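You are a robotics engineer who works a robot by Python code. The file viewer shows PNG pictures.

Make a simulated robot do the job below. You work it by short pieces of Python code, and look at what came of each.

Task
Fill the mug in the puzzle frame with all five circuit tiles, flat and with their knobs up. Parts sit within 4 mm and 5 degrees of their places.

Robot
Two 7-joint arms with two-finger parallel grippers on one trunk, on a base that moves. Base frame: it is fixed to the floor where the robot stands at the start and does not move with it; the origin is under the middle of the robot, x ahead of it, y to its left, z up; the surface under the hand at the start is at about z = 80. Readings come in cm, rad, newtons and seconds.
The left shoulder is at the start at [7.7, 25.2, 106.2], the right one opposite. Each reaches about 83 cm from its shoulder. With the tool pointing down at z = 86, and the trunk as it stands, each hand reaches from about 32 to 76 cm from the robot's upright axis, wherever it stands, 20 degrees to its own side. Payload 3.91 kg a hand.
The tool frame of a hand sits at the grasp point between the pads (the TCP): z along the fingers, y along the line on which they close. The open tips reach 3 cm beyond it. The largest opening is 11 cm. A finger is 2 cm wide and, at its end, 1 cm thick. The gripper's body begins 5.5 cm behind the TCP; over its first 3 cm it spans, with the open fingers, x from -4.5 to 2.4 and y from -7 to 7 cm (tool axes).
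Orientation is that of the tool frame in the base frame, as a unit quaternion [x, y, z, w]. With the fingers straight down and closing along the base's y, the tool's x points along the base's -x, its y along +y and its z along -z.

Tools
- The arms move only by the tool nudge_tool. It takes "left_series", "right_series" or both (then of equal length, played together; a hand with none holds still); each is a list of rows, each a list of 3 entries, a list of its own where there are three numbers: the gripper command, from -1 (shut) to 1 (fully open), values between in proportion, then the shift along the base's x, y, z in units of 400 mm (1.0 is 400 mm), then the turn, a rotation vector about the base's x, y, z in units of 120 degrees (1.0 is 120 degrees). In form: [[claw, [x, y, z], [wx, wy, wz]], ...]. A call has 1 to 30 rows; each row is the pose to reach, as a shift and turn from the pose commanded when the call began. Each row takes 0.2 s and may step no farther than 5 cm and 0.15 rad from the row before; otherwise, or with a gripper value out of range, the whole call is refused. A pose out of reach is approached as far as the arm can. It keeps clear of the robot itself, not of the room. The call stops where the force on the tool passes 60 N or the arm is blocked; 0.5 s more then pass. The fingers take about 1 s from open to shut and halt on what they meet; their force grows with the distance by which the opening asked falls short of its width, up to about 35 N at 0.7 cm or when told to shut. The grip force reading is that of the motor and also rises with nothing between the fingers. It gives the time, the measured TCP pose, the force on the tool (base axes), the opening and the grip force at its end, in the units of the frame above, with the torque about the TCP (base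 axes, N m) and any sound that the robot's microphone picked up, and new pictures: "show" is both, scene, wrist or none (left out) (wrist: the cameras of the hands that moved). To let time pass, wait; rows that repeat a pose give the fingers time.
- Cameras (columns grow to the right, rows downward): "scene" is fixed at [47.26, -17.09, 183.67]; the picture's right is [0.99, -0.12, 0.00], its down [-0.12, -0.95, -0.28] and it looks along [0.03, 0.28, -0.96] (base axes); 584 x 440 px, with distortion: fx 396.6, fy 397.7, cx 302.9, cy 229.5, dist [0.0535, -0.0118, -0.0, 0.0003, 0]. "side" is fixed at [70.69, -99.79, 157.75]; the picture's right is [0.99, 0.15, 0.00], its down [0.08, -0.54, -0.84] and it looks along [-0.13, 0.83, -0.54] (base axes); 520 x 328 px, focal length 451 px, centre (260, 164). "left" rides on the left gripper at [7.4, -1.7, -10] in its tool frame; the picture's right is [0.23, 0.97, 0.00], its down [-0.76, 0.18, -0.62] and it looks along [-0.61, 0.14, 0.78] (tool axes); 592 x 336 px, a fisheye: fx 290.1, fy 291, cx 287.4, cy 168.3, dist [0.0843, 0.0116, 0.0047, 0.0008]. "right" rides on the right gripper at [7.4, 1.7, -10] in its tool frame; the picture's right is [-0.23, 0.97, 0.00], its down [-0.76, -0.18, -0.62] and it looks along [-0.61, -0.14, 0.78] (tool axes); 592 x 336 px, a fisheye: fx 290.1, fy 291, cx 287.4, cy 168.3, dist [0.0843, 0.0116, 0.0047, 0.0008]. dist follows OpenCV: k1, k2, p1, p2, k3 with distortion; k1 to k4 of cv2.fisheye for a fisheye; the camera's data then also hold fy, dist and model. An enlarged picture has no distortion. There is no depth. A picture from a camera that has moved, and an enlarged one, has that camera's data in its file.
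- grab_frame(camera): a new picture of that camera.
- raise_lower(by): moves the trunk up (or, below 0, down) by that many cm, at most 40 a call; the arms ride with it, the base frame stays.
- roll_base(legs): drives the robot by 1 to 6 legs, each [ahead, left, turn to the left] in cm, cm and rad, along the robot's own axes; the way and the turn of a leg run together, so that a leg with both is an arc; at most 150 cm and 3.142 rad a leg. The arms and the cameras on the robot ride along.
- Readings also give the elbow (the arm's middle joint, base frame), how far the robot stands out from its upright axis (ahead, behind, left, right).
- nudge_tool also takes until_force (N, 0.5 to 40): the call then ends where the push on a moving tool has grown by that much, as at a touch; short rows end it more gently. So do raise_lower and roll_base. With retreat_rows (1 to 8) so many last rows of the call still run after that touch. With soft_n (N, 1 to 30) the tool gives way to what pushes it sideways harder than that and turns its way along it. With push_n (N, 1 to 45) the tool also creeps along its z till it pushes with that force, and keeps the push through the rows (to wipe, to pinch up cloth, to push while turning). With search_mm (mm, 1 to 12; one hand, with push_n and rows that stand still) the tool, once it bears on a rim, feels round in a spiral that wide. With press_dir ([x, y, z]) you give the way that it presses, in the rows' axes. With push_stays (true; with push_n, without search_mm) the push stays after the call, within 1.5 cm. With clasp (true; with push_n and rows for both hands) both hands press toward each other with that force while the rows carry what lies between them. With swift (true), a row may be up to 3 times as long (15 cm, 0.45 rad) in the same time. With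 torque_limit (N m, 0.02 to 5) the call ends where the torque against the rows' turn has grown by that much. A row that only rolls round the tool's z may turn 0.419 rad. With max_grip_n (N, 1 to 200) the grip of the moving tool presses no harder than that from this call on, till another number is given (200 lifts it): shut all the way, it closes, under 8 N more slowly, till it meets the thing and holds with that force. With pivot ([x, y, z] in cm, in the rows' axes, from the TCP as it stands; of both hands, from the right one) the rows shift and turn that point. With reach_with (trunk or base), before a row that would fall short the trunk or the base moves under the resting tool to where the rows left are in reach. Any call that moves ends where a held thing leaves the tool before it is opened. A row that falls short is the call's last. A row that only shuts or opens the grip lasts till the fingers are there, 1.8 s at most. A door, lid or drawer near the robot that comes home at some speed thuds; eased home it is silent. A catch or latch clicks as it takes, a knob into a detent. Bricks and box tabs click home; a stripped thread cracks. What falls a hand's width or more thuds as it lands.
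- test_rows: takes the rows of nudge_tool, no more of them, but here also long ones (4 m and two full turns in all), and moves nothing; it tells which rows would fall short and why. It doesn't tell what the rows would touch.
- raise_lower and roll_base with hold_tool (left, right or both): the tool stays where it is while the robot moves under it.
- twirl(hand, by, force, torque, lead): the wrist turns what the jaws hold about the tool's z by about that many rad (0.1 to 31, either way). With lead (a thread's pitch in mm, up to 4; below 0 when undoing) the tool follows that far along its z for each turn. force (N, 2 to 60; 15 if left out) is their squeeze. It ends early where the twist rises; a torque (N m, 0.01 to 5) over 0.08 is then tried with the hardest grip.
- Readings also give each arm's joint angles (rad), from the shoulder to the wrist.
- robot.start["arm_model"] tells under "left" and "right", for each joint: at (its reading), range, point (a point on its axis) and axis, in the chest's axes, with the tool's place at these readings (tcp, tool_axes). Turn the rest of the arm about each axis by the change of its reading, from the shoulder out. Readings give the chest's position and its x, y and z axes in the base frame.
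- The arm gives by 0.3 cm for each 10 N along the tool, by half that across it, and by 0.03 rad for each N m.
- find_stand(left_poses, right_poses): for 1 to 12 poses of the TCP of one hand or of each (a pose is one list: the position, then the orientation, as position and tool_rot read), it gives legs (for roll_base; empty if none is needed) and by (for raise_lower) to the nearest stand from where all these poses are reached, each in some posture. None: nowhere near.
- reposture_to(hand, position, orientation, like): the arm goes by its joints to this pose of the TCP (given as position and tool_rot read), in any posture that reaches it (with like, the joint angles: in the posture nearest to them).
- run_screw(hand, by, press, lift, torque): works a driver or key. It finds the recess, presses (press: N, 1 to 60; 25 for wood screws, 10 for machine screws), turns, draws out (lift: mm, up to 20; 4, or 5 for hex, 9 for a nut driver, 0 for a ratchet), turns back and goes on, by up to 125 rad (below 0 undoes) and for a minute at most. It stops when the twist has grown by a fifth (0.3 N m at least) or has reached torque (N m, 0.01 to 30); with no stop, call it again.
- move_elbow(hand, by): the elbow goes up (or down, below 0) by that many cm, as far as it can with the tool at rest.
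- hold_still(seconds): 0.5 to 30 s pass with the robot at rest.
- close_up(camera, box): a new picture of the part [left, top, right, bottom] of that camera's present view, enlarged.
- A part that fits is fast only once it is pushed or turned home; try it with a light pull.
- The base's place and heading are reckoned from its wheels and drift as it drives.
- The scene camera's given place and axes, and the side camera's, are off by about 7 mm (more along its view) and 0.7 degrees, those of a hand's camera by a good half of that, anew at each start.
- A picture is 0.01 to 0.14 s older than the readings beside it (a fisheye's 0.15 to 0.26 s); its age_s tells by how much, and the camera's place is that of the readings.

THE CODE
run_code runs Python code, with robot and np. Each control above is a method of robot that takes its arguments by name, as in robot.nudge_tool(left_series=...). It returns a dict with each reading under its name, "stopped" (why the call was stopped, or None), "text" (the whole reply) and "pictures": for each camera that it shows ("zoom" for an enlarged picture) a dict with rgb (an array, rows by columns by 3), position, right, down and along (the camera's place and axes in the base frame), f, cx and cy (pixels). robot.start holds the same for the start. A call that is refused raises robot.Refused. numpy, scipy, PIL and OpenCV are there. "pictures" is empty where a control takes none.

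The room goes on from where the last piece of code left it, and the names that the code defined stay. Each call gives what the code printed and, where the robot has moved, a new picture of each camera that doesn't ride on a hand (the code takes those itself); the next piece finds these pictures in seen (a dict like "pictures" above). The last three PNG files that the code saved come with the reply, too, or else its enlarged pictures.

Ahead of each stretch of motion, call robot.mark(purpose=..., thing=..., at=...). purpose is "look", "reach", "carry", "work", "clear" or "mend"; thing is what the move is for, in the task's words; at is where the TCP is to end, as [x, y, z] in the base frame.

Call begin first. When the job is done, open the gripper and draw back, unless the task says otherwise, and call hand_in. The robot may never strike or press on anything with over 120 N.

Request:
begin()

```text
The code runs in /workdir/runs/start0.
time: 0.0
left_position: [43.4, 27.4, 113.25]
left_tool_rot: [0.0, 1.0, 0.0, -0.001]
left_wrist_force: [-0.2, 0.1, 0.1]
left_ft_torque: [0.0, 0.01, 0.01]
left_opening: 11.02
left_gripper_force: 0.1
left_joint angles: [0.133, 2.356, 0.873, 1.812, 2.316, -1.635, 0.77]
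left_elbow: [19.59, 47.45, 128.32]
right_position: [36.16, -5.22, 106.67]
right_tool_rot: [0.0, 1.0, 0.001, 0.0]
right_wrist_force: [-0.1, -0.7, 0.3]
right_ft_torque: [-0.02, -0.02, -0.01]
right_opening: 10.99
right_gripper_force: 0.1
right_joint angles: [2.337, 0.333, -1.145, 1.99, -1.173, 1.923, -1.37]
right_elbow: [38.8, -33.42, 113.86]
trunk travel left (down, up): [-32.5, 18.9]
robot x, y, heading: [-0.05, 0.22, 0.001]
stands out: [48.6, 31.1, 55.2, 40.3]
chest position: [5.96, -0.06, 107.26]
chest axes: [[0.8457, 0.0, -0.5337], [0.0, 1.0, 0.0], [0.5337, 0.0, 0.8457]]
at 0 s; pictures: scene, side
```

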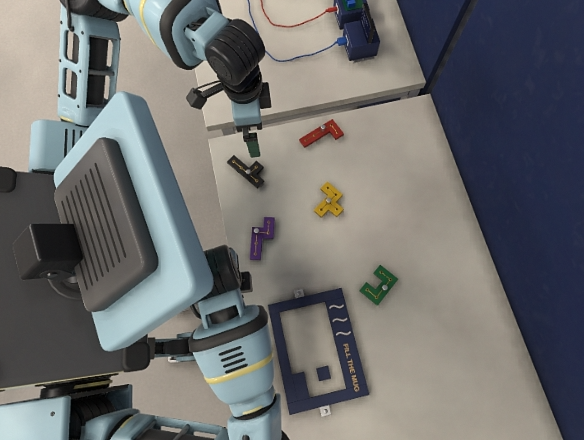

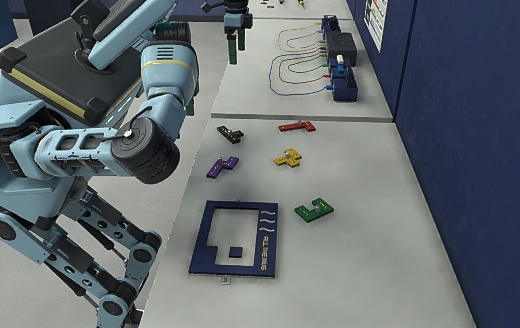

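```python
from PIL import Image
import cv2, json
print(robot.start.keys())
for k,v in robot.start['pictures'].items():
    print(k,{a:(b if a!='rgb' else b.shape) for a,b in v.items()})
z1=robot.close_up(camera='scene',box=[255,275,395,425])
print(z1['text'])
print({a:(b if a!='rgb' else b.shape) for a,b in z1['pictures']['zoom'].items()})
z2=robot.close_up(camera='scene',box=[215,105,365,275])
z3=robot.close_up(camera='side',box=[180,185,345,295])
```

```text
dict_keys(['stopped', 'text', 'time', 'left_position', 'left_tool_rot', 'left_wrist_force', 'left_ft_torque', 'left_opening', 'left_gripper_force', 'left_joint angles', 'left_elbow', 'right_position', 'right_tool_rot', 'right_wrist_force', 'right_ft_torque', 'right_opening', 'right_gripper_force', 'right_joint angles', 'right_elbow', 'trunk travel left (down, up)', 'robot x, y, heading', 'stands out', 'chest position', 'chest axes', 'pictures', 'arm_model'])
scene {'position': array([ 47.26, -17.09, 183.67]), 'right': array([ 0.9926, -0.1213,  0.    ]), 'down': array([-0.1164, -0.9521, -0.2828]), 'along': array([ 0.0343,  0.2807, -0.9592]), 'f': 396.6, 'cx': 302.9, 'cy': 229.5, 'fy': 397.7, 'dist': array([ 0.0535, -0.0118, -0.    ,  0.0003,  0.    ]), 'model': 'radial', 'age_s': 0.118, 'rgb': (440, 584, 3)}
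right {'position': array([ 28.75,  -3.31, 116.59]), 'right': array([0.2297, 0.9732, 0.0026]), 'down': array([ 0.7599, -0.181 ,  0.6243]), 'along': array([ 0.608 , -0.1414, -0.7812]), 'f': 290.1, 'cx': 287.4, 'cy': 168.3, 'fy': 291.0, 'dist': array([0.0843, 0.0116, 0.0047, 0.0008]), 'model': 'fisheye', 'age_s': 0.221, 'rgb': (336, 592, 3)}
left {'position': array([ 35.95,  25.74, 123.28]), 'right': array([-2.276e-01,  9.737e-01,  2.000e-04]), 'down': array([0.7622, 0.1781, 0.6224]), 'along': array([ 0.606 ,  0.1418, -0.7827]), 'f': 290.1, 'cx': 287.4, 'cy': 168.3, 'fy': 291.0, 'dist': array([0.0843, 0.0116, 0.0047, 0.0008]), 'model': 'fisheye', 'age_s': 0.195, 'rgb': (336, 592, 3)}
side {'position': array([ 70.69, -99.79, 157.75]), 'right': array([0.988 , 0.1543, 0.    ]), 'down': array([ 0.0839, -0.5371, -0.8394]), 'along': array([-0.1295,  0.8293, -0.5436]), 'f': 450.6, 'cx': 260.0, 'cy': 164.0, 'age_s': 0.121, 'rgb': (328, 520, 3)}
3.00 times; it has an f, cx and cy of its own
{'position': array([ 47.26, -17.09, 183.67]), 'right': array([ 0.9926, -0.1213,  0.    ]), 'down': array([-0.1164, -0.9521, -0.2828]), 'along': array([ 0.0343,  0.2807, -0.9592]), 'f': 1191.7, 'cx': 225.9, 'cy': -136.1, 'age_s': 0.118, 'rgb': (443, 584, 3)}
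at 0 s; pictures: 002_zoom.png, 003_zoom.png, 004_zoom.png
```

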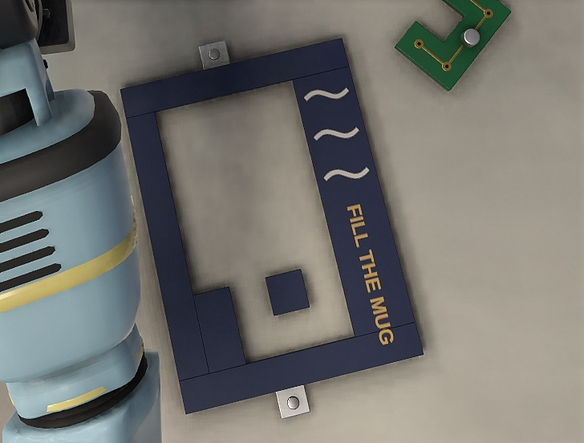

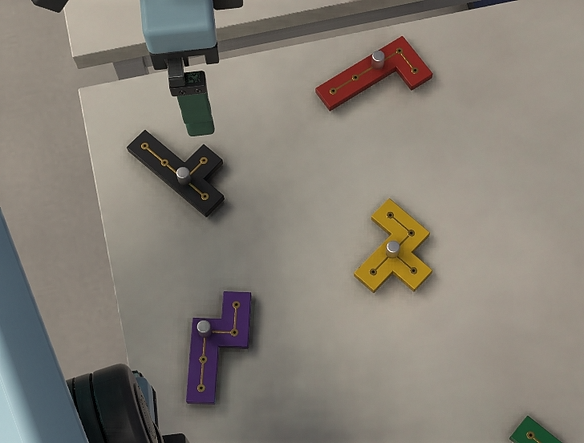

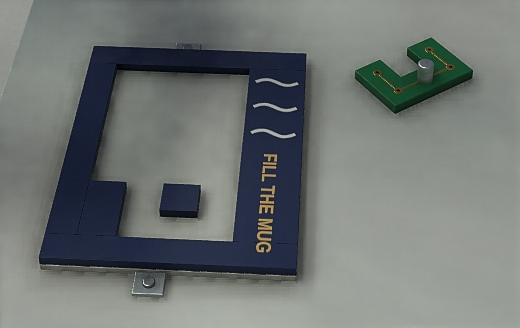

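```python
def zoom(cam,box):
    return robot.close_up(camera=cam,box=[float(b) for b in box])['pictures']['zoom']
def save(name,rgb,s=1):
    im=Image.fromarray(np.asarray(rgb).astype(np.uint8))
    if s!=1: im=im.resize((int(im.width*s),int(im.height*s)),Image.BICUBIC)
    im.save(name)
def ray(P,u,v):
    x=(u-P['cx'])/P['f']; y=(v-P['cy'])/P.get('fy',P['f'])
    m=P.get('model')
    if m=='radial':
        p=cv2.undistortPoints(np.array([[[x,y]]],float),np.eye(3),np.array(P['dist'],float))[0,0]; x,y=p
    elif m=='fisheye':
        p=cv2.fisheye.undistortPoints(np.array([[[x,y]]],float),np.eye(3),np.array(P['dist'],float))[0,0]; x,y=p
    d=np.array(P['right'])*x+np.array(P['down'])*y+np.array(P['along'])
    return np.array(P['position'],float),d/np.linalg.norm(d)
def onz(P,u,v,z):
    o,d=ray(P,u,v); return o+d*(z-o[2])/d[2]
def proj(P,X):
    X=np.atleast_2d(np.array(X,float))-np.array(P['position'])
    c=np.stack([X@np.array(P['right']),X@np.array(P['down']),X@np.array(P['along'])],1)
    x=c[:,0]/c[:,2]; y=c[:,1]/c[:,2]
    m=P.get('model')
    if m=='radial':
        k1,k2,p1,p2,k3=P['dist']; r2=x*x+y*y; s=1+k1*r2+k2*r2**2+k3*r2**3
        x,y=x*s+2*p1*x*y+p2*(r2+2*x*x), y*s+p1*(r2+2*y*y)+2*p2*x*y
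    elif m=='fisheye':
        r=np.hypot(x,y); t=np.arctan(r); k=P['dist']
        td=t*(1+k[0]*t**2+k[1]*t**4+k[2]*t**6+k[3]*t**8); s=td/np.maximum(r,1e-9); x,y=x*s,y*s
    return np.stack([P['cx']+P['f']*x,P['cy']+P.get('fy',P['f'])*y],1)
def tri(obs):
    A=np.zeros((3,3));b=np.zeros(3)
    for P,u,v in obs:
        o,d=ray(P,u,v);M=np.eye(3)-np.outer(d,d);A+=M;b+=M@o
    X=np.linalg.solve(A,b)
    return X,[round(float(np.linalg.norm(np.cross(X-ray(P,u,v)[0],ray(P,u,v)[1]))),2) for P,u,v in obs]
Z={}
cs={'L':(322,134),'Y':(246,171),'F':(329,200),'N':(262,239),'U':(378,285)}
ss={'L':(297,127),'Y':(230,135),'F':(288,158),'N':(222,167),'U':(314,210)}
for k in cs:
    u,v=cs[k]; Z['sc'+k]=zoom('scene',[u-40,v-30,u+40,v+30])
    u,v=ss[k]; Z['sd'+k]=zoom('side',[u-40,v-25,u+40,v+25])
    print(k,Z['sc'+k]['rgb'].shape,Z['sc'+k]['f'],Z['sd'+k]['rgb'].shape,Z['sd'+k]['f'])
Z['scFr']=z1['pictures']['zoom']; Z['sdFr']=z3['pictures']['zoom']
def mosaic(ims,nc):
    h=max(i.shape[0] for i in ims);w=max(i.shape[1] for i in ims)
    nr=(len(ims)+nc-1)//nc; M=np.zeros((nr*h,nc*w,3),np.uint8)
    for n,i in enumerate(ims): M[(n//nc)*h:(n//nc)*h+i.shape[0],(n%nc)*w:(n%nc)*w+i.shape[1]]=i
    return M
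save('m1.png',mosaic([Z['sc'+k]['rgb'] for k in cs],3))
save('m2.png',mosaic([Z['sd'+k]['rgb'] for k in cs],3))
save('m3.png',mosaic([robot.start['pictures'][k]['rgb'] for k in ['left','right']],2))
```

```text
L (443, 584, 3) 2901.4 (328, 520, 3) 2928.8
Y (443, 584, 3) 2904.4 (328, 520, 3) 2928.8
F (443, 584, 3) 2898.4 (328, 520, 3) 2928.8
N (443, 584, 3) 2901.4 (328, 520, 3) 2928.8
U (443, 584, 3) 2910.4 (328, 520, 3) 2928.8
at 0 s; pictures: m1.png, m2.png, m3.png
```

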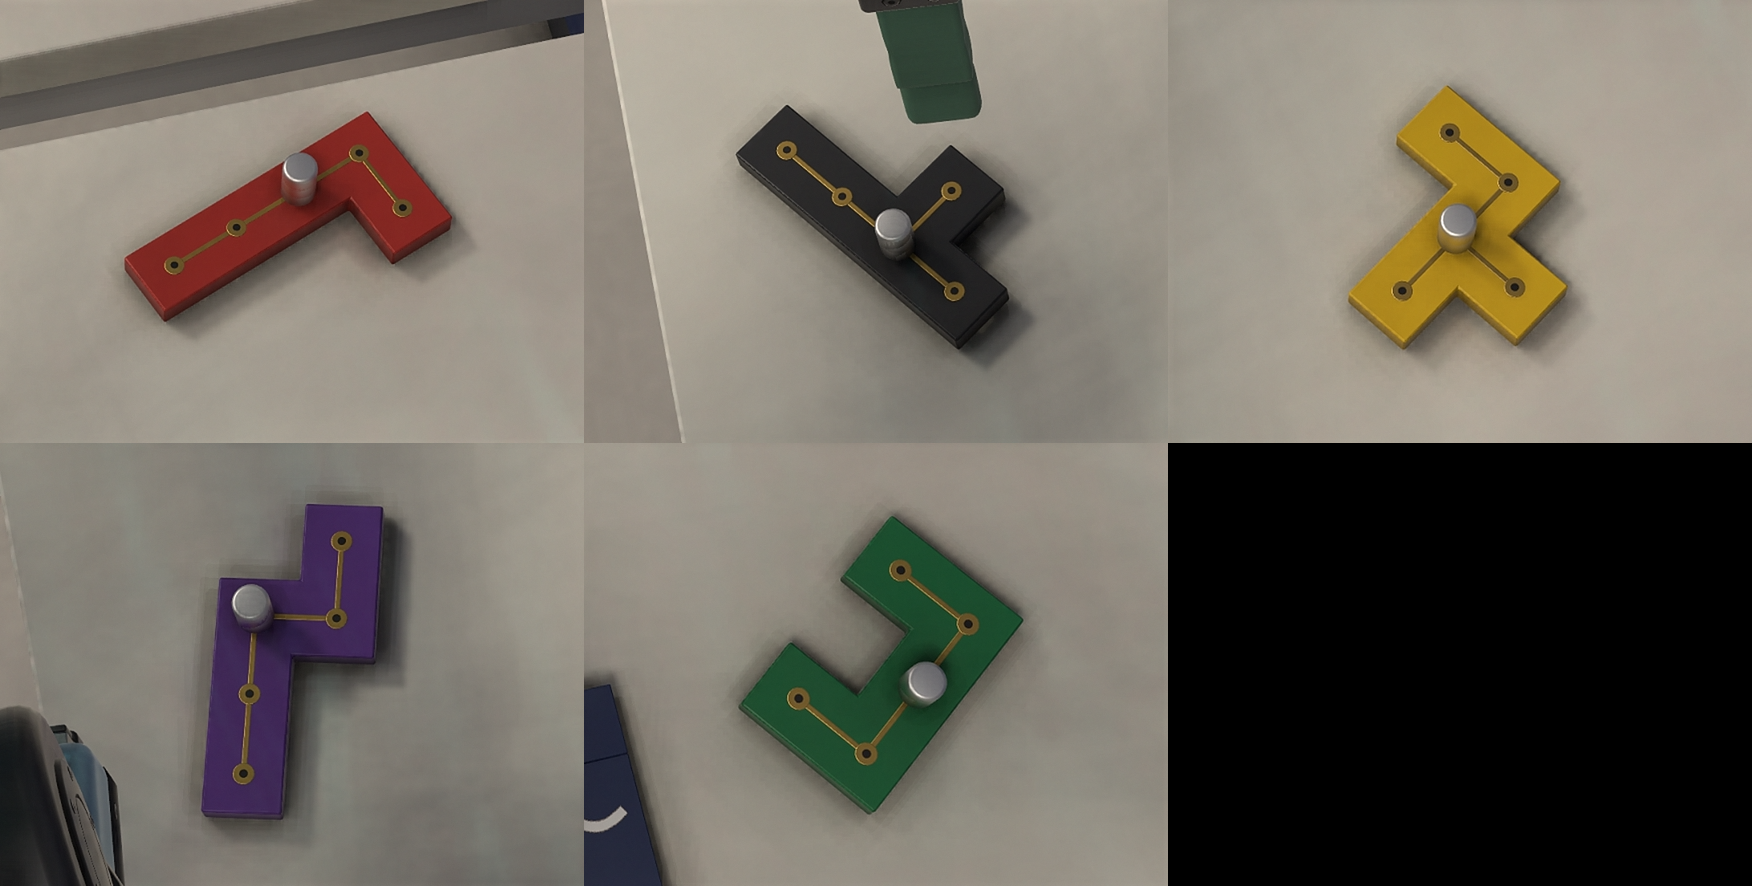

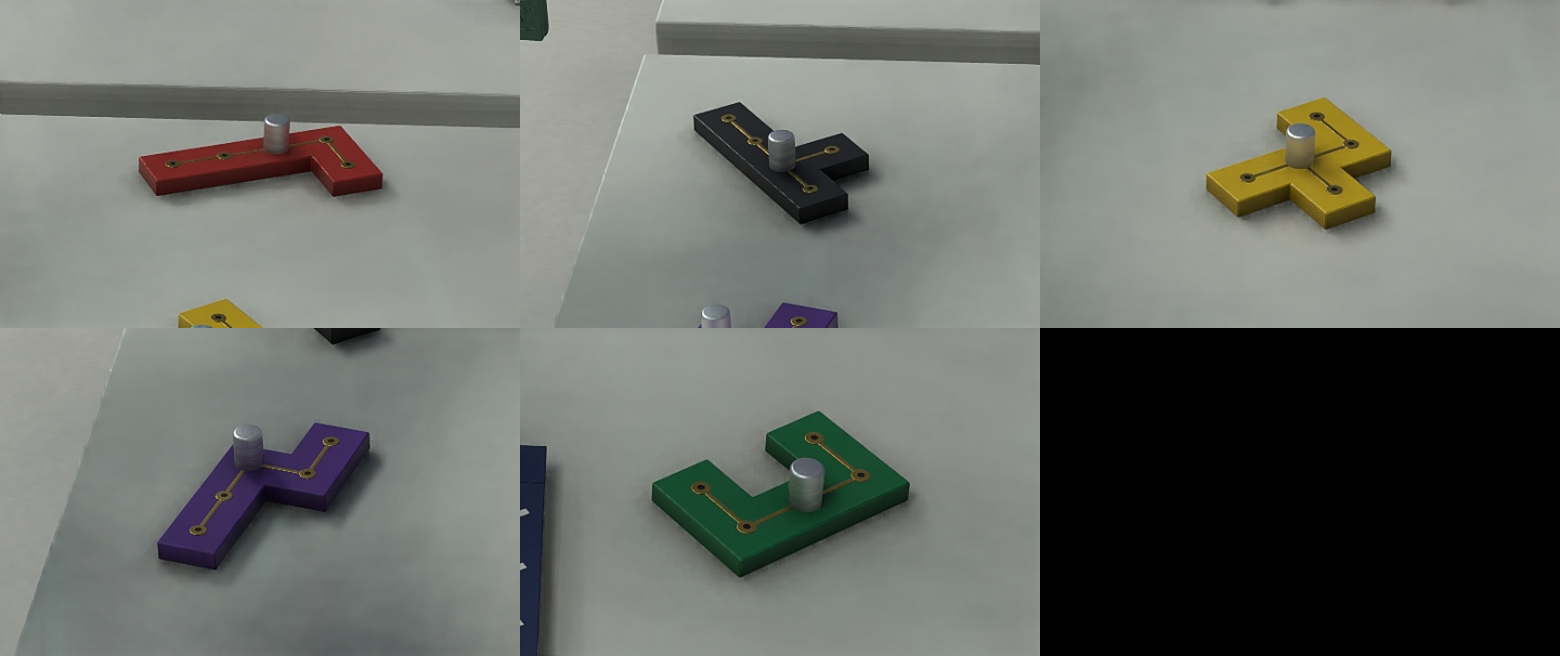

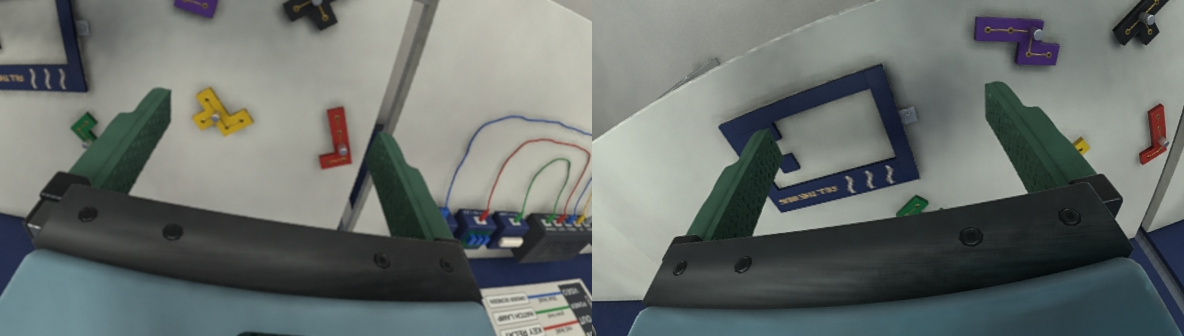

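```python
# ring picks in mosaics; last entry= knob top
scp={'L':[(174,265),(236,227),(359,153),(402,208),(300,168)],
'Y':[(787-584,150),(842-584,196),(954-584,291),(951-584,190),(893-584,224)],
'F':[(1449-1168,132),(1508-1168,182),(1402-1168,290),(1514-1168,287),(1458-1168,220)],
'N':[(243,773-443),(249,693-443),(336,618-443),(341,541-443),(251,602-443)],
'U':[(900-584,570-443),(968-584,624-443),(866-584,753-443),(798-584,698-443),(927-584,680-443)]}
sdp={'L':[(173,163),(223,155.5),(326,139),(347,164),(277,118)],
'Y':[(728-520,118),(755-520,141),(810-520,188),(831-520,149),(782-520,135)],
'F':[(1317-1040,116),(1351-1040,143),(1248-1040,177),(1334-1040,189),(1301-1040,130)],
'N':[(198,529-328),(223,495-328),(307,473-328),(331,441-328),(248,432-328)],
'U':[(814-520,437-328),(860-520,475-328),(746-520,526-328),(701-520,487-328),(807-520,466-328)]}
for k in cs:
    pts=[]
    for a,b in zip(scp[k],sdp[k]):
        X,r=tri([(Z['sc'+k],*a),(Z['sd'+k],*b)]); pts.append(X); print(k,X.round(2),r)
    print(' d',[round(np.linalg.norm(pts[i]-pts[i+1]),2) for i in range(3)])
for a,b in [((121,89),(94,46)),((343,37),(306,53)),((423,353),(297,269)),((186,413),(39,258)),((156,113),(117,63)),((293,80),(249,69)),((354,335),(234,241))]:
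    X,r=tri([(Z['scFr'],*a),(Z['sdFr'],*b)]); print('Fr',X.round(2),r)
Z['rFr']=zoom('right',[110,45,345,225]); Z['rN']=zoom('right',[370,0,592,170]); Z['lF']=zoom('left',[160,0,380,180])
save('m1.png',mosaic([Z[k]['rgb'] for k in ['rFr','rN','lF']],3))
Z['scFr1']=zoom('scene',[262,280,360,354]); Z['scFr2']=zoom('scene',[277,345,375,419])
save('m2.png',mosaic([Z[k]['rgb'] for k in ['scFr1','scFr2']],2),1.5)
Z['sdFr1']=zoom('side',[185,192,285,255]); Z['sdFr2']=zoom('side',[183,225,283,288])
save('m3.png',mosaic([Z[k]['rgb'] for k in ['sdFr1','sdFr2']],2),1.5)
```

```text
L [56.13 38.78 82.84] [1.28, 1.28]
L [58.72 40.18 82.75] [1.26, 1.26]
L [64.03 42.88 82.72] [1.33, 1.33]
L [65.35 40.3  82.65] [1.31, 1.31]
L [61.39 41.41 84.56] [1.33, 1.33]
 d [np.float64(2.95), np.float64(5.96), np.float64(2.9)]
Y [35.27 34.47 83.16] [1.08, 1.08]
Y [37.19 32.37 83.06] [1.1, 1.1]
Y [41.05 28.02 82.98] [1.09, 1.09]
Y [41.32 32.15 83.02] [1.11, 1.11]
Y [39.17 30.18 84.76] [1.1, 1.1]
 d [np.float64(2.85), np.float64(5.81), np.float64(4.14)]
F [60.17 23.84 82.47] [1.18, 1.18]
F [62.07 21.58 82.45] [1.16, 1.16]
F [57.51 17.8  82.46] [1.11, 1.11]
F [61.66 17.44 82.39] [1.12, 1.12]
F [59.78 19.67 84.15] [1.14, 1.14]
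 d [np.float64(2.95), np.float64(5.92), np.float64(4.17)]
N [38.67  7.64 82.69] [0.92, 0.92]
N [39.14 10.54 82.7 ] [0.92, 0.92]
N [42.56 12.97 82.68] [0.97, 0.97]
N [43.07 15.86 82.7 ] [1.02, 1.02]
N [39.71 13.41 84.43] [0.97, 0.97]
 d [np.float64(2.94), np.float64(4.2), np.float64(2.94)]
U [70.62 -0.92 82.01] [1.02, 1.02]
U [72.64 -3.11 81.93] [0.99, 0.99]
U [68.24 -7.12 81.97] [0.95, 0.95]
U [66.23 -4.95 82.01] [0.97, 0.97]
U [70.45 -5.08 83.69] [0.98, 0.98]
 d [np.float64(2.98), np.float64(5.96), np.float64(2.96)]
Fr [40.55 -5.76 82.72] [0.8, 0.8]
Fr [59.73 -3.7  82.51] [0.87, 0.87]
Fr [ 62.27 -29.23  82.01] [0.78, 0.78]
Fr [ 42.99 -31.23  82.23] [0.65, 0.65]
Fr [43.27 -8.09 82.89] [0.81, 0.81]
Fr [55.   -6.76 82.52] [0.84, 0.84]
Fr [ 57.08 -27.21  82.09] [0.83, 0.83]
at 0 s; pictures: m1.png, m2.png, m3.png
```

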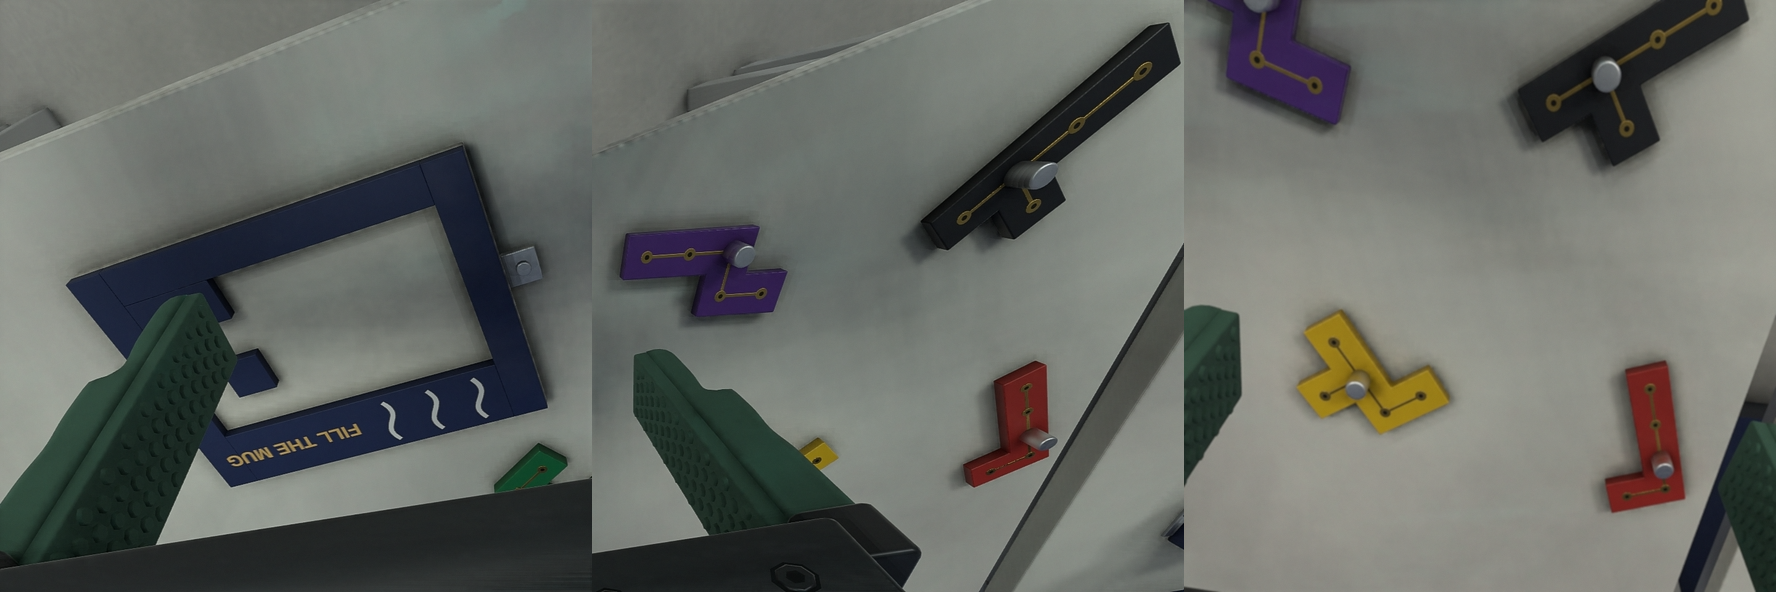

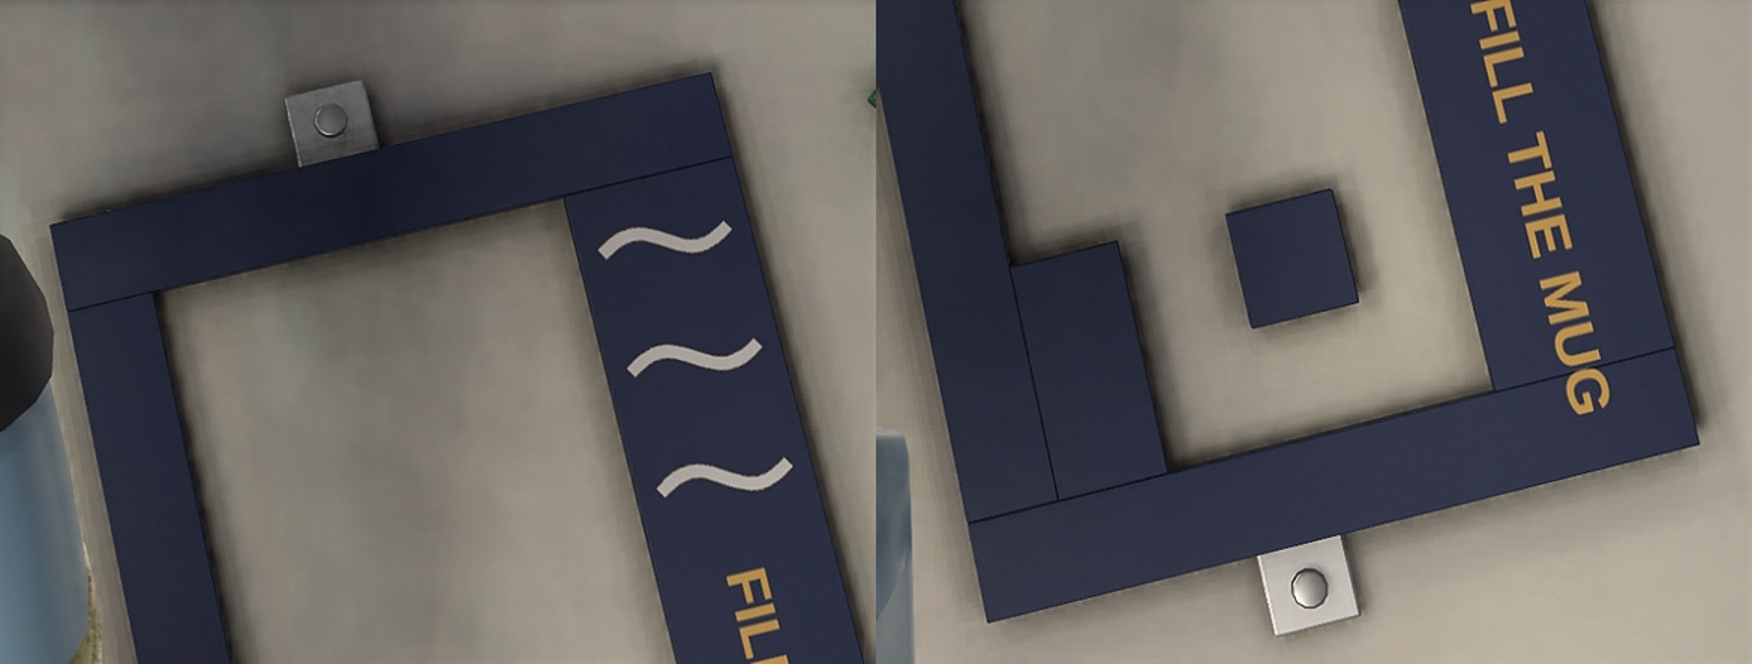

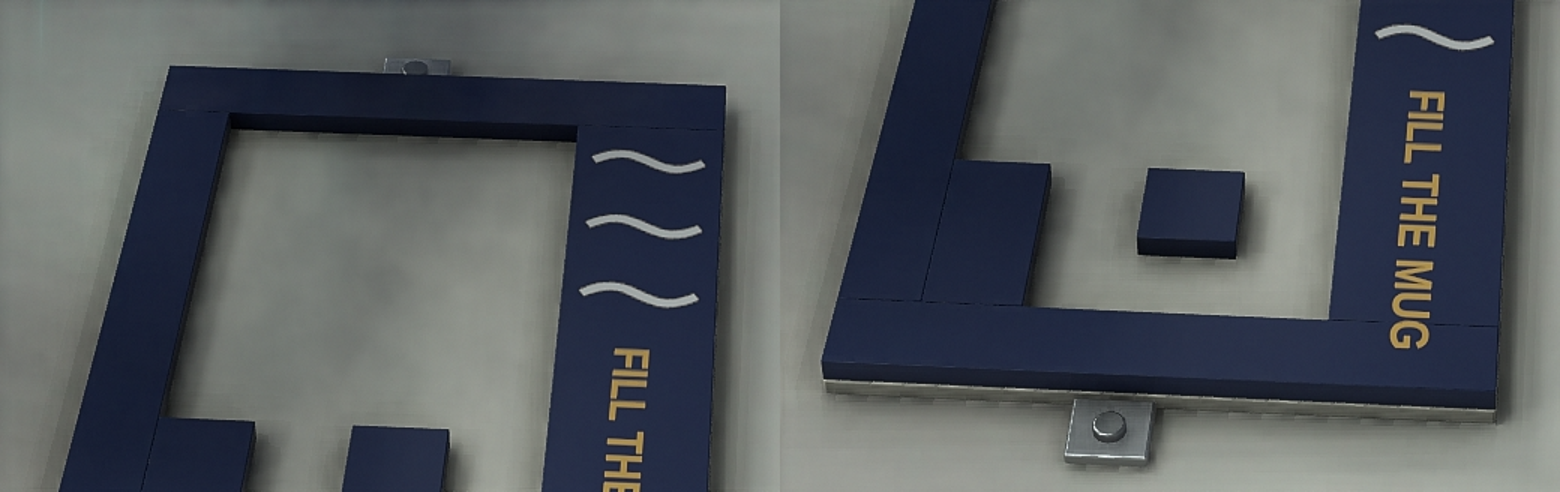

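```python
shape={'L':[(-2,0),(-1,0),(1,0),(1,-1),(0,0)],'Y':[(-2,0),(-1,0),(1,0),(0,1),(0,0)],
'F':[(1,1),(1,0),(-1,0),(0,-1),(0,0)],'N':[(-2,0),(-1,0),(0,-1),(1,-1),(0,0)],'U':[(1,1),(1,0),(-1,0),(-1,1),(0,0)]}
free={(i,j) for i in range(4) for j in range(7)}-{(0,0),(0,1),(2,1)}
def rot(c,r):
    x,y=c
    for _ in range(r): x,y=-y,x
    return x,y
sols=[]
def solve(rem,fr,acc):
    if not rem: sols.append(dict(acc)); return
    k=rem[0]
    for r in range(4):
        for o in fr:
            c={(o[0]+rot(p,r)[0],o[1]+rot(p,r)[1]) for p in shape[k]}
            if c<=fr: solve(rem[1:],fr-c,acc+[(k,(o,r))])
solve(list(shape),free,[])
for s in sols:
    print(s); g={}
    for k,(o,r) in s.items():
        for p in shape[k]: g[(o[0]+rot(p,r)[0],o[1]+rot(p,r)[1])]=k if p==(0,0) else k.lower()
    for j in range(6,-1,-1): print(' '.join(g.get((i,j),'#') for i in range(4)))
print(json.dumps(robot.start['arm_model'],default=lambda a:np.array(a).tolist()))
```

```text
{'L': ((3, 1), 3), 'Y': ((0, 3), 3), 'F': ((1, 5), 1), 'N': ((1, 2), 1), 'U': ((3, 5), 1)}
f f u u
y F f U
y f u u
Y y n l
y N n l
# n # L
# n l l
{"left": {"at": [0.1323, 2.3555, 0.87232, 1.81183, 2.31623, -1.63468, 0.77021], "range": [[-1.15192, 2.96706], [-0.40143, 2.56563], [-2.56563, 2.56563], [0.03491, 2.51327], [-2.86234, 2.86234], [-2.00713, 2.00713], [-3.00197, 3.00197]], "point": [[2.0, 18.2, 0.0], [2.0, 25.2, 0.0], [1.07, 32.26, 6.99], [0.6, 47.12, 25.18], [6.35, 41.97, 31.96], [18.3, 27.46, 41.08], [21.23, 27.46, 36.43]], "axis": [[0.0, -1.0, 0.0], [0.9913, 0.0, 0.1319], [0.0932, -0.7076, -0.7005], [0.8192, 0.4544, -0.35], [-0.5718, 0.6944, -0.4367], [-0.5883, -0.7182, -0.3716], [-0.534, 0.0, 0.8455]], "slides": [false, false, false, false, false, false, false], "tcp": [28.44, 27.46, 25.02], "tool_axes":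 [[-0.8455, -0.0005, -0.534], [-0.0005, 1.0, -0.0003], [0.534, 0.0, -0.8455]]}, "right": {"at": [2.33682, 0.33353, -1.14494, 1.9902, -1.17373, 1.9237, -1.36973], "range": [[-1.15192, 2.96706], [-0.40143, 2.56563], [-2.56563, 2.56563], [0.03491, 2.51327], [-2.86234, 2.86234], [-2.00713, 2.00713], [-3.00197, 3.00197]], "point": [[2.0, -18.2, 0.0], [2.0, -25.2, 0.0], [8.8, -28.47, 6.54], [24.45, -33.51, 23.31], [22.86, -24.32, 27.63], [15.7, -5.12, 31.68], [18.64, -5.11, 27.03]], "axis": [[0.0, -1.0, 0.0], [0.6933, 0.0, -0.7207], [0.681, -0.3273, 0.6551], [-0.7288, -0.3904, 0.5625], [-0.3427, 0.9192, 0.1939], [-0.8285, -0.1984, -0.5236], [0.534, 0.0014, -0.8455]], "slides": [false, false, false, false, false, false, false], "tcp": [25.84, -5.09, 15.62], "tool_axes": [[-0.8455, 0.0014, -0.534], [0.0004, 1.0, 0.0019], [0.534, 0.0014, -0.8455]]}}
at 0 s; pictures: none, as the robot has not moved
```

```python
from scipy.spatial.transform import Rotation as Rot
from scipy.optimize import least_squares
from scipy import ndimage as ndi
sol=sols[0]
R0=robot.start
def toolpose(r,h): return np.array(r[h+'_position'],float),Rot.from_quat(r[h+'_tool_rot']).as_matrix()
def ringfit(P,u,v,z,win=0.55,n=None):
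    # subpixel centre by point symmetry in the plane z
    X=onz(P,u,v,z); img=np.asarray(P['rgb']).astype(np.float32)
    g=np.arange(-win,win+1e-6,0.025); gx,gy=np.meshgrid(g,g); rr=np.hypot(gx,gy)
    m=rr<0.40
    def patch(c):
        pts=np.stack([c[0]+gx[m],c[1]+gy[m],np.full(m.sum(),z)],1); uv=proj(P,pts)
        return np.stack([ndi.map_coordinates(img[...,k],[uv[:,1],uv[:,0]],order=1,mode='nearest') for k in range(3)],1)
    def res(c):
        p=patch(c); return (p-p[::-1]).ravel()
    s=least_squares(res,X[:2],diff_step=None,x_scale=0.05,loss='soft_l1',f_scale=10,jac=lambda c:np.stack([(res(c+e)-res(c-e))/0.02 for e in np.eye(2)*0.01],1))
    return proj(P,[*s.x,z])[0]
# observations: (picture key, camera name, point id, u, v)
OBS=[]
def add(key,cam,pid,u,v,refine=False,sig=1.0):
    if refine:
        u2,v2=ringfit(Z[key],u,v,81.5)
        if np.hypot(u2-u,v2-v)<3: u,v=u2,v2
        else: print('no refine',key,pid,u,v,u2,v2)
    OBS.append((key,cam,pid,float(u),float(v),sig))
for k in cs:
    for n in range(5):
        add('sc'+k,'scene',(k,n),*scp[k][n],refine=n<4,sig=0.6 if n<4 else 1.5); add('sd'+k,'side',(k,n),*sdp[k][n],refine=n<4,sig=0.6 if n<4 else 1.5)
for pid,(u,v) in {('N',0):(647,257),('N',1):(690,254),('N',2):(720,296),('N',3):(761,293),('Y',0):(1143,70),('Y',1):(1076,125),('Y',2):(964,217),('Y',3):(1033,205),('L',0):(1027,387),('L',1):(1028,412),('L',3):(991,465)}.items(): add('rN','right',pid,u-592,v,True,0.8)
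add('rFr','right',('U',0),543,469,True,0.8)
for pid,(u,v) in {('N',2):(1257,59),('N',3):(1315,85),('Y',1):(1658,39),('Y',2):(1553,102),('Y',3):(1626,128),('F',0):(1420,396),('F',1):(1385,412),('F',2):(1334,342),('F',3):(1325,396),('L',0):(1650,388),('L',1):(1655,425),('L',2):(1665,489),('L',3):(1627,496)}.items(): add('lF','left',pid,u-1184,v,True,0.8)
def m15(u,v,off): return ((u-off+0.5)/1.5-0.5,(v+0.5)/1.5-0.5)
for pid,(u,v) in {'o01':(50,225),'o11':(711,72),'i01':(153,292),'i11':(564,196)}.items(): add('scFr1','scene',('Fr',pid),*m15(u,v,0))
for pid,(u,v) in {'o00':(988,622),'o10':(1699,443),'i10':(1494,391),'b0':(1168,472),'b1':(1117,241),'b2':(1011,267),'h01':(1226,214),'h11':(1332,188),'h10':(1358,302),'h00':(1252,328)}.items(): add('scFr2','scene',('Fr',pid),*m15(u,v,876))
for pid,(u,v) in {'o01':(170,66),'o11':(726,86),'i01':(230,113),'i11':(578,125)}.items(): add('sdFr1','side',('Fr',pid),*m15(u,v,0))
for pid,(u,v) in {'o00':(822,360),'o10':(1496,391),'i10':(1329,319),'b0':(1024,305),'b1':(1051,164),'b2':(954,160),'h01':(1148,168),'h11':(1244,172),'h10':(1237,242),'h00':(1138,238)}.items(): add('sdFr2','side',('Fr',pid),*m15(u,v,780))
for pid,(u,v) in {'o00':(67,284),'o01':(463,144),'o11':(547,407),'o10':(232,487),'i01':(436,205),'i11':(493,359),'i10':(227,430),'b2':(207,280)}.items(): add('rFr','right',('Fr',pid),u,v)

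par0={'zt':81.2,'kh':1.8,'pitch':3.0,'zf':81.5,'Fr_x':50.,'Fr_y':-17.,'Fr_a':0.107,'cl':0.05,'clh':0.05,'wx0':2.5,'wx1':5.,'wy':2.5}
prior={'zt':3,'pitch':0.1}
for k,(x,y,a) in {'L':(61.4,41.4,27.4),'Y':(39.2,30.2,-48.2),'F':(59.8,19.7,39.6),'N':(39.7,13.4,80.2),'U':(70.4,-5,42.3)}.items():
    par0[k+'_x']=x;par0[k+'_y']=y;par0[k+'_a']=np.radians(a)
for c,(sp,sr) in {'scene':(0.6,0.6),'side':(0.6,0.6),'left':(0.3,0.35),'right':(0.3,0.35)}.items():
    for i in range(6):
        par0[f'{c}{i}']=0.; prior[f'{c}{i}']=(sp*(1.6 if i==2 else 1)) if i<3 else np.radians(sr)
def R2(a): return np.array([[np.cos(a),-np.sin(a)],[np.sin(a),np.cos(a)]])
def frlocal(p,n):
    s=p['pitch'];c=p['cl'];ch=p['clh'];hx=2*s;hy=3.5*s
    return {'o00':(-hx-p['wx0'],-hy-p['wy']),'o01':(-hx-p['wx0'],hy+p['wy']),'o10':(hx+p['wx1'],-hy-p['wy']),'o11':(hx+p['wx1'],hy+p['wy']),
     'i01':(-hx-c,hy+c),'i11':(hx+c,hy+c),'i10':(hx+c,-hy-c),'b0':(-s-ch,-hy-c),'b1':(-s-ch,-hy+2*s-ch),'b2':(-hx-c,-hy+2*s-ch),
     'h00':(ch,-hy+s+ch),'h10':(s-ch,-hy+s+ch),'h01':(ch,-hy+2*s-ch),'h11':(s-ch,-hy+2*s-ch)}[n]
def point(p,pid):
    k,n=pid
    if k=='Fr':
        return np.array([*(np.array([p['Fr_x'],p['Fr_y']])+R2(p['Fr_a'])@frlocal(p,n)),p['zf']])
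    xy=np.array([p[k+'_x'],p[k+'_y']])+R2(p[k+'_a'])@np.array(shape[k[0]][n])*p['pitch']
    return np.array([*xy,p.get(k+'_z',p['zt'])+(p['kh'] if n==4 else 0)])
def corr(P,cam,p):
    A=np.stack([P['right'],P['down'],P['along']],1)
    U_,_,V_=np.linalg.svd(A);A=U_@V_
    d=np.array([p[f'{cam}{i}'] for i in range(6)])
    A2=A@Rot.from_rotvec(d[3:]).as_matrix()
    Q=dict(P);Q['position']=np.array(P['position'])+A@d[:3];Q['right'],Q['down'],Q['along']=A2.T
    return Q
def BA(verbose=True):
    global par,cov,names
    names=list(par0); x0=np.array([par.get(n,par0[n]) for n in names])
    keys={}
    for o in OBS: keys.setdefault((o[0],o[1]),[]).append(o)
    def res(x):
        p=dict(zip(names,x));out=[]
        for (key,cam),os_ in keys.items():
            Q=corr(Z[key],cam,p)
            uv=proj(Q,[point(p,o[2]) for o in os_])
            out.append(((uv-np.array([o[3:5] for o in os_]))/np.array([[o[5]] for o in os_])).ravel())
        out.append([(p[n]-par0[n])/s for n,s in prior.items()])
        return np.concatenate(out)
    s=least_squares(res,x0,x_scale='jac'); par=dict(zip(names,s.x))
    cov=np.linalg.pinv(s.jac.T@s.jac); r=res(s.x); i=0
    for (key,cam),os_ in keys.items():
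        rr=r[i:i+2*len(os_)].reshape(-1,2); i+=2*len(os_)
        if verbose: print(key,np.hypot(*rr.T).round(1))
    return par
def show(sel=None):
    print({n:(round(float(par[n]),3),round(float(np.sqrt(cov[i,i])),3)) for i,n in enumerate(names) if sel is None or any(n.startswith(s) for s in sel)})
par={}
BA();show()
```

```text
scL [2.3 1.9 1.8 2.9 1.6]
sdL [1.7 1.6 1.5 1.5 0.5]
scY [4.1 2.4 1.1 1.  0.5]
sdY [1.3 1.4 0.7 1.  1.2]
scF [1.  0.7 0.8 1.3 0.8]
sdF [0.8 0.8 0.9 1.1 0.2]
scN [3.4 2.2 1.8 0.9 1.3]
sdN [0.6 1.  1.  1.4 0.8]
scU [3.7 3.6 3.4 3.6 1.5]
sdU [1.8 1.4 2.  2.  1.2]
rN [ 3.6  3.7  4.5  4.6  6.3  3.5  0.6  0.7  6.5  7.9 10.5]
rFr [63.7  5.   7.1  8.5 11.4  6.6  4.2  4.4  5.9]
lF [0.8 0.5 0.9 0.9 0.2 1.4 1.4 1.  1.1 1.4 1.1 0.7 0.9]
scFr1 [1.9 2.5 1.5 1.2]
scFr2 [0.7 3.2 1.5 0.3 1.  0.8 0.8 0.6 1.4 1.1]
sdFr1 [0.8 2.  0.5 0.6]
sdFr2 [0.5 2.3 1.3 0.8 0.9 1.2 1.5 1.6 1.9 1.8]
{'zt': (81.804, 0.362), 'kh': (1.679, 0.034), 'pitch': (2.957, 0.018), 'zf': (82.142, 0.361), 'Fr_x': (50.319, 0.251), 'Fr_y': (-17.772, 0.247), 'Fr_a': (0.097, 0.003), 'cl': (-0.004, 0.014), 'clh': (0.02, 0.009), 'wx0': (2.445, 0.027), 'wx1': (4.961, 0.039), 'wy': (2.492, 0.025), 'L_x': (61.651, 0.329), 'L_y': (41.948, 0.337), 'L_a': (0.463, 0.004), 'Y_x': (39.23, 0.269), 'Y_y': (30.783, 0.278), 'Y_a': (-0.853, 0.004), 'F_x': (59.99, 0.294), 'F_y': (19.61, 0.25), 'F_a': (0.69, 0.004), 'N_x': (39.838, 0.248), 'N_y': (13.599, 0.224), 'N_a': (1.404, 0.004), 'U_x': (70.453, 0.317), 'U_y': (-5.571, 0.24), 'U_a': (0.74, 0.004), 'scene0': (1.856, 0.313), 'scene1': (1.797, 0.268), 'scene2': (0.002, 0.457), 'scene3': (0.018, 0.002), 'scene4': (-0.007, 0.003), 'scene5': (0.009, 0.003), 'side0': (-0.089, 0.381), 'side1': (0.548, 0.312), 'side2': (1.721, 0.685), 'side3': (-0.002, 0.001), 'side4':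 (-0.005, 0.003), 'side5': (0.002, 0.002), 'left0': (0.137, 0.245), 'left1': (0.403, 0.226), 'left2': (-0.732, 0.289), 'left3': (-0.001, 0.003), 'left4': (0.001, 0.004), 'left5': (0.005, 0.003), 'right0': (0.14, 0.214), 'right1': (-0.502, 0.219), 'right2': (-0.543, 0.278), 'right3': (-0.035, 0.002), 'right4': (0.003, 0.002), 'right5': (-0.006, 0.002)}
at 0 s; pictures: none, as the robot has not moved
```

```python
OBS=[(o if not(o[0]=='rFr' and o[2]==('U',0)) else (o[0],o[1],('U',3),*o[3:])) for o in OBS]
BA();show()
def cellxy(p,i,j): return np.array([p['Fr_x'],p['Fr_y']])+R2(p['Fr_a'])@np.array([(i-1.5),(j-3)])*p['pitch']
def dest(p,k):
    (i,j),r=sol[k]; return cellxy(p,i,j), p['Fr_a']+r*np.pi/2
def wrap(a): return (a+np.pi)%(2*np.pi)-np.pi
Rdown=np.diag([-1.,1,-1])
def Ryaw(a): return Rot.from_rotvec([0,0,a]).as_matrix()@Rdown
def qyaw(a): return Rot.from_matrix(Ryaw(a)).as_quat().tolist()
for k in cs:
    d,a=dest(par,k); print(k,d.round(2),np.degrees(wrap(a-par[k+'_a'])).round(1))
```

```text
scL [0.4 0.3 0.7 0.6 1. ]
sdL [0.2 0.2 0.3 0.2 0.8]
scY [0.2 0.3 0.6 0.4 0.4]
sdY [0.2 0.3 0.2 0.1 0.7]
scF [0.1 0.3 0.1 0.4 0.7]
sdF [0.6 0.2 0.4 0.2 0.1]
scN [0.1 0.1 0.3 0.4 0.5]
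sdN [0.5 0.3 0.1 0.1 0.5]
scU [0.1 0.1 0.3 0.2 0.5]
sdU [0.3 0.1 0.2 0.3 0.8]
rN [0.4 0.3 0.4 0.4 0.7 0.6 0.5 0.7 1.3 1.4 6.7]
rFr [2.4 0.7 3.7 1.8 2.1 1.3 3.1 4.3 1.7]
lF [0.4 0.3 0.4 0.1 0.2 0.3 0.1 0.2 0.1 0.1 0.1 0.2 0.2]
scFr1 [0.9 0.3 0.5 1. ]
scFr2 [0.7 0.6 0.6 0.2 0.2 0.1 0.3 0.2 0.5 0.2]
sdFr1 [0.4 0.3 0.5 1.2]
sdFr2 [0.6 0.7 0.9 0.8 0.1 1.2 0.5 0.7 0.9 0.7]
{'zt': (81.173, 0.365), 'kh': (1.695, 0.035), 'pitch': (2.988, 0.018), 'zf': (81.416, 0.364), 'Fr_x': (50.308, 0.252), 'Fr_y': (-17.682, 0.247), 'Fr_a': (0.098, 0.003), 'cl': (-0.028, 0.014), 'clh': (0.013, 0.009), 'wx0': (2.49, 0.028), 'wx1': (4.988, 0.039), 'wy': (2.47, 0.025), 'L_x': (61.767, 0.331), 'L_y': (42.326, 0.339), 'L_a': (0.47, 0.004), 'Y_x': (39.213, 0.27), 'Y_y': (31.059, 0.279), 'Y_a': (-0.853, 0.004), 'F_x': (60.098, 0.295), 'F_y': (19.973, 0.251), 'F_a': (0.691, 0.004), 'N_x': (39.803, 0.249), 'N_y': (13.849, 0.225), 'N_a': (1.403, 0.004), 'U_x': (70.725, 0.318), 'U_y': (-5.249, 0.24), 'U_a': (0.741, 0.004), 'scene0': (0.334, 0.314), 'scene1': (0.678, 0.268), 'scene2': (-0.022, 0.457), 'scene3': (0.009, 0.002), 'scene4': (0.008, 0.003), 'scene5': (0.005, 0.003), 'side0': (-0.216, 0.383), 'side1': (0.398, 0.312), 'side2': (0.892, 0.689), 'side3': (-0.005, 0.001), 'side4': (-0.004, 0.003), 'side5': (-0.001, 0.002), 'left0': (0.279, 0.245), 'left1': (0.082, 0.226), 'left2': (-0.374, 0.29), 'left3': (-0.002, 0.003), 'left4': (0.005, 0.004), 'left5': (0.005, 0.003), 'right0': (-0.082, 0.214), 'right1': (0.089, 0.218), 'right2': (0.143, 0.278), 'right3': (-0.005, 0.002), 'right4': (0.003, 0.002), 'right5': (-0.001, 0.003)}
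L [ 55.35 -23.19] -111.3
Y [ 45.85 -18.12] -35.5
F [ 48.24 -11.88] 56.0
N [ 49.11 -20.8 ] 15.2
U [ 54.18 -11.3 ] 53.2
at 0 s; pictures: none, as the robot has not moved
```

```python
OBS=[o for o in OBS if not(o[0]=='rN' and o[2]==('L',3))]
OBS=[(o if not(o[0]=='rFr' and o[2][0]=='Fr') else (*o[:5],3.0)) for o in OBS]
par0['pitch']=3.0; prior['pitch']=0.003
BA(False);show(['z','k','p','Fr','c','w'])
def rect(Q,xy,a,z,xr,yr,res=0.02):
    gx,gy=np.meshgrid(np.arange(xr[0],xr[1],res),np.arange(yr[1],yr[0],-res))
    w=np.stack([gx.ravel(),gy.ravel()],1)@R2(a).T+np.array(xy)
    uv=proj(Q,np.c_[w,np.full(len(w),z)]).astype(np.float32)
    return cv2.remap(np.asarray(Q['rgb']).astype(np.uint8),uv[:,0].reshape(gx.shape),uv[:,1].reshape(gx.shape),cv2.INTER_CUBIC)
def grid(im,xr,yr,res,off=(1.5,1.5),col=(0,255,255)):
    im=im.copy()
    for x in np.arange(-30,30,3.)+off[0]:
        u=int(round((x-xr[0])/res))
        if 0<=u<im.shape[1]: im[::3,u]=col
    for y in np.arange(-30,30,3.)+off[1]:
        v=int(round((yr[1]-y)/res))
        if 0<=v<im.shape[0]: im[v,::3]=col
    return im
ims=[]
for k,key,cam in [('U','scU','scene'),('N','scN','scene'),('F','lF','left'),('L','lF','left')]:
    xr=(-8,5.5);yr=(-5.5,5.5)
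    ims.append(grid(rect(corr(Z[key],cam,par),(par[k+'_x'],par[k+'_y']),par[k+'_a'],par['zt'],xr,yr,0.016),xr,yr,0.016))
save('m1.png',mosaic(ims,2))
ims=[]
for key,cam in [('scFr','scene'),('sdFr','side'),('rFr','right')]:
    xr=(-9,12);yr=(-14,14)
    ims.append(grid(rect(corr(Z[key],cam,par),(par['Fr_x'],par['Fr_y']),par['Fr_a'],par['zf'],xr,yr,0.035),xr,yr,0.035,off=(0,1.5)))
save('m2.png',mosaic(ims,3))
```

```text
{'zt': (80.975, 0.265), 'kh': (1.705, 0.034), 'pitch': (3.0, 0.003), 'zf': (81.257, 0.265), 'Fr_x': (50.265, 0.239), 'Fr_y': (-17.853, 0.223), 'Fr_a': (0.098, 0.003), 'cl': (-0.011, 0.015), 'clh': (0.012, 0.009), 'wx0': (2.484, 0.026), 'wx1': (4.992, 0.028), 'wy': (2.477, 0.023)}
at 0 s; pictures: m1.png, m2.png
```

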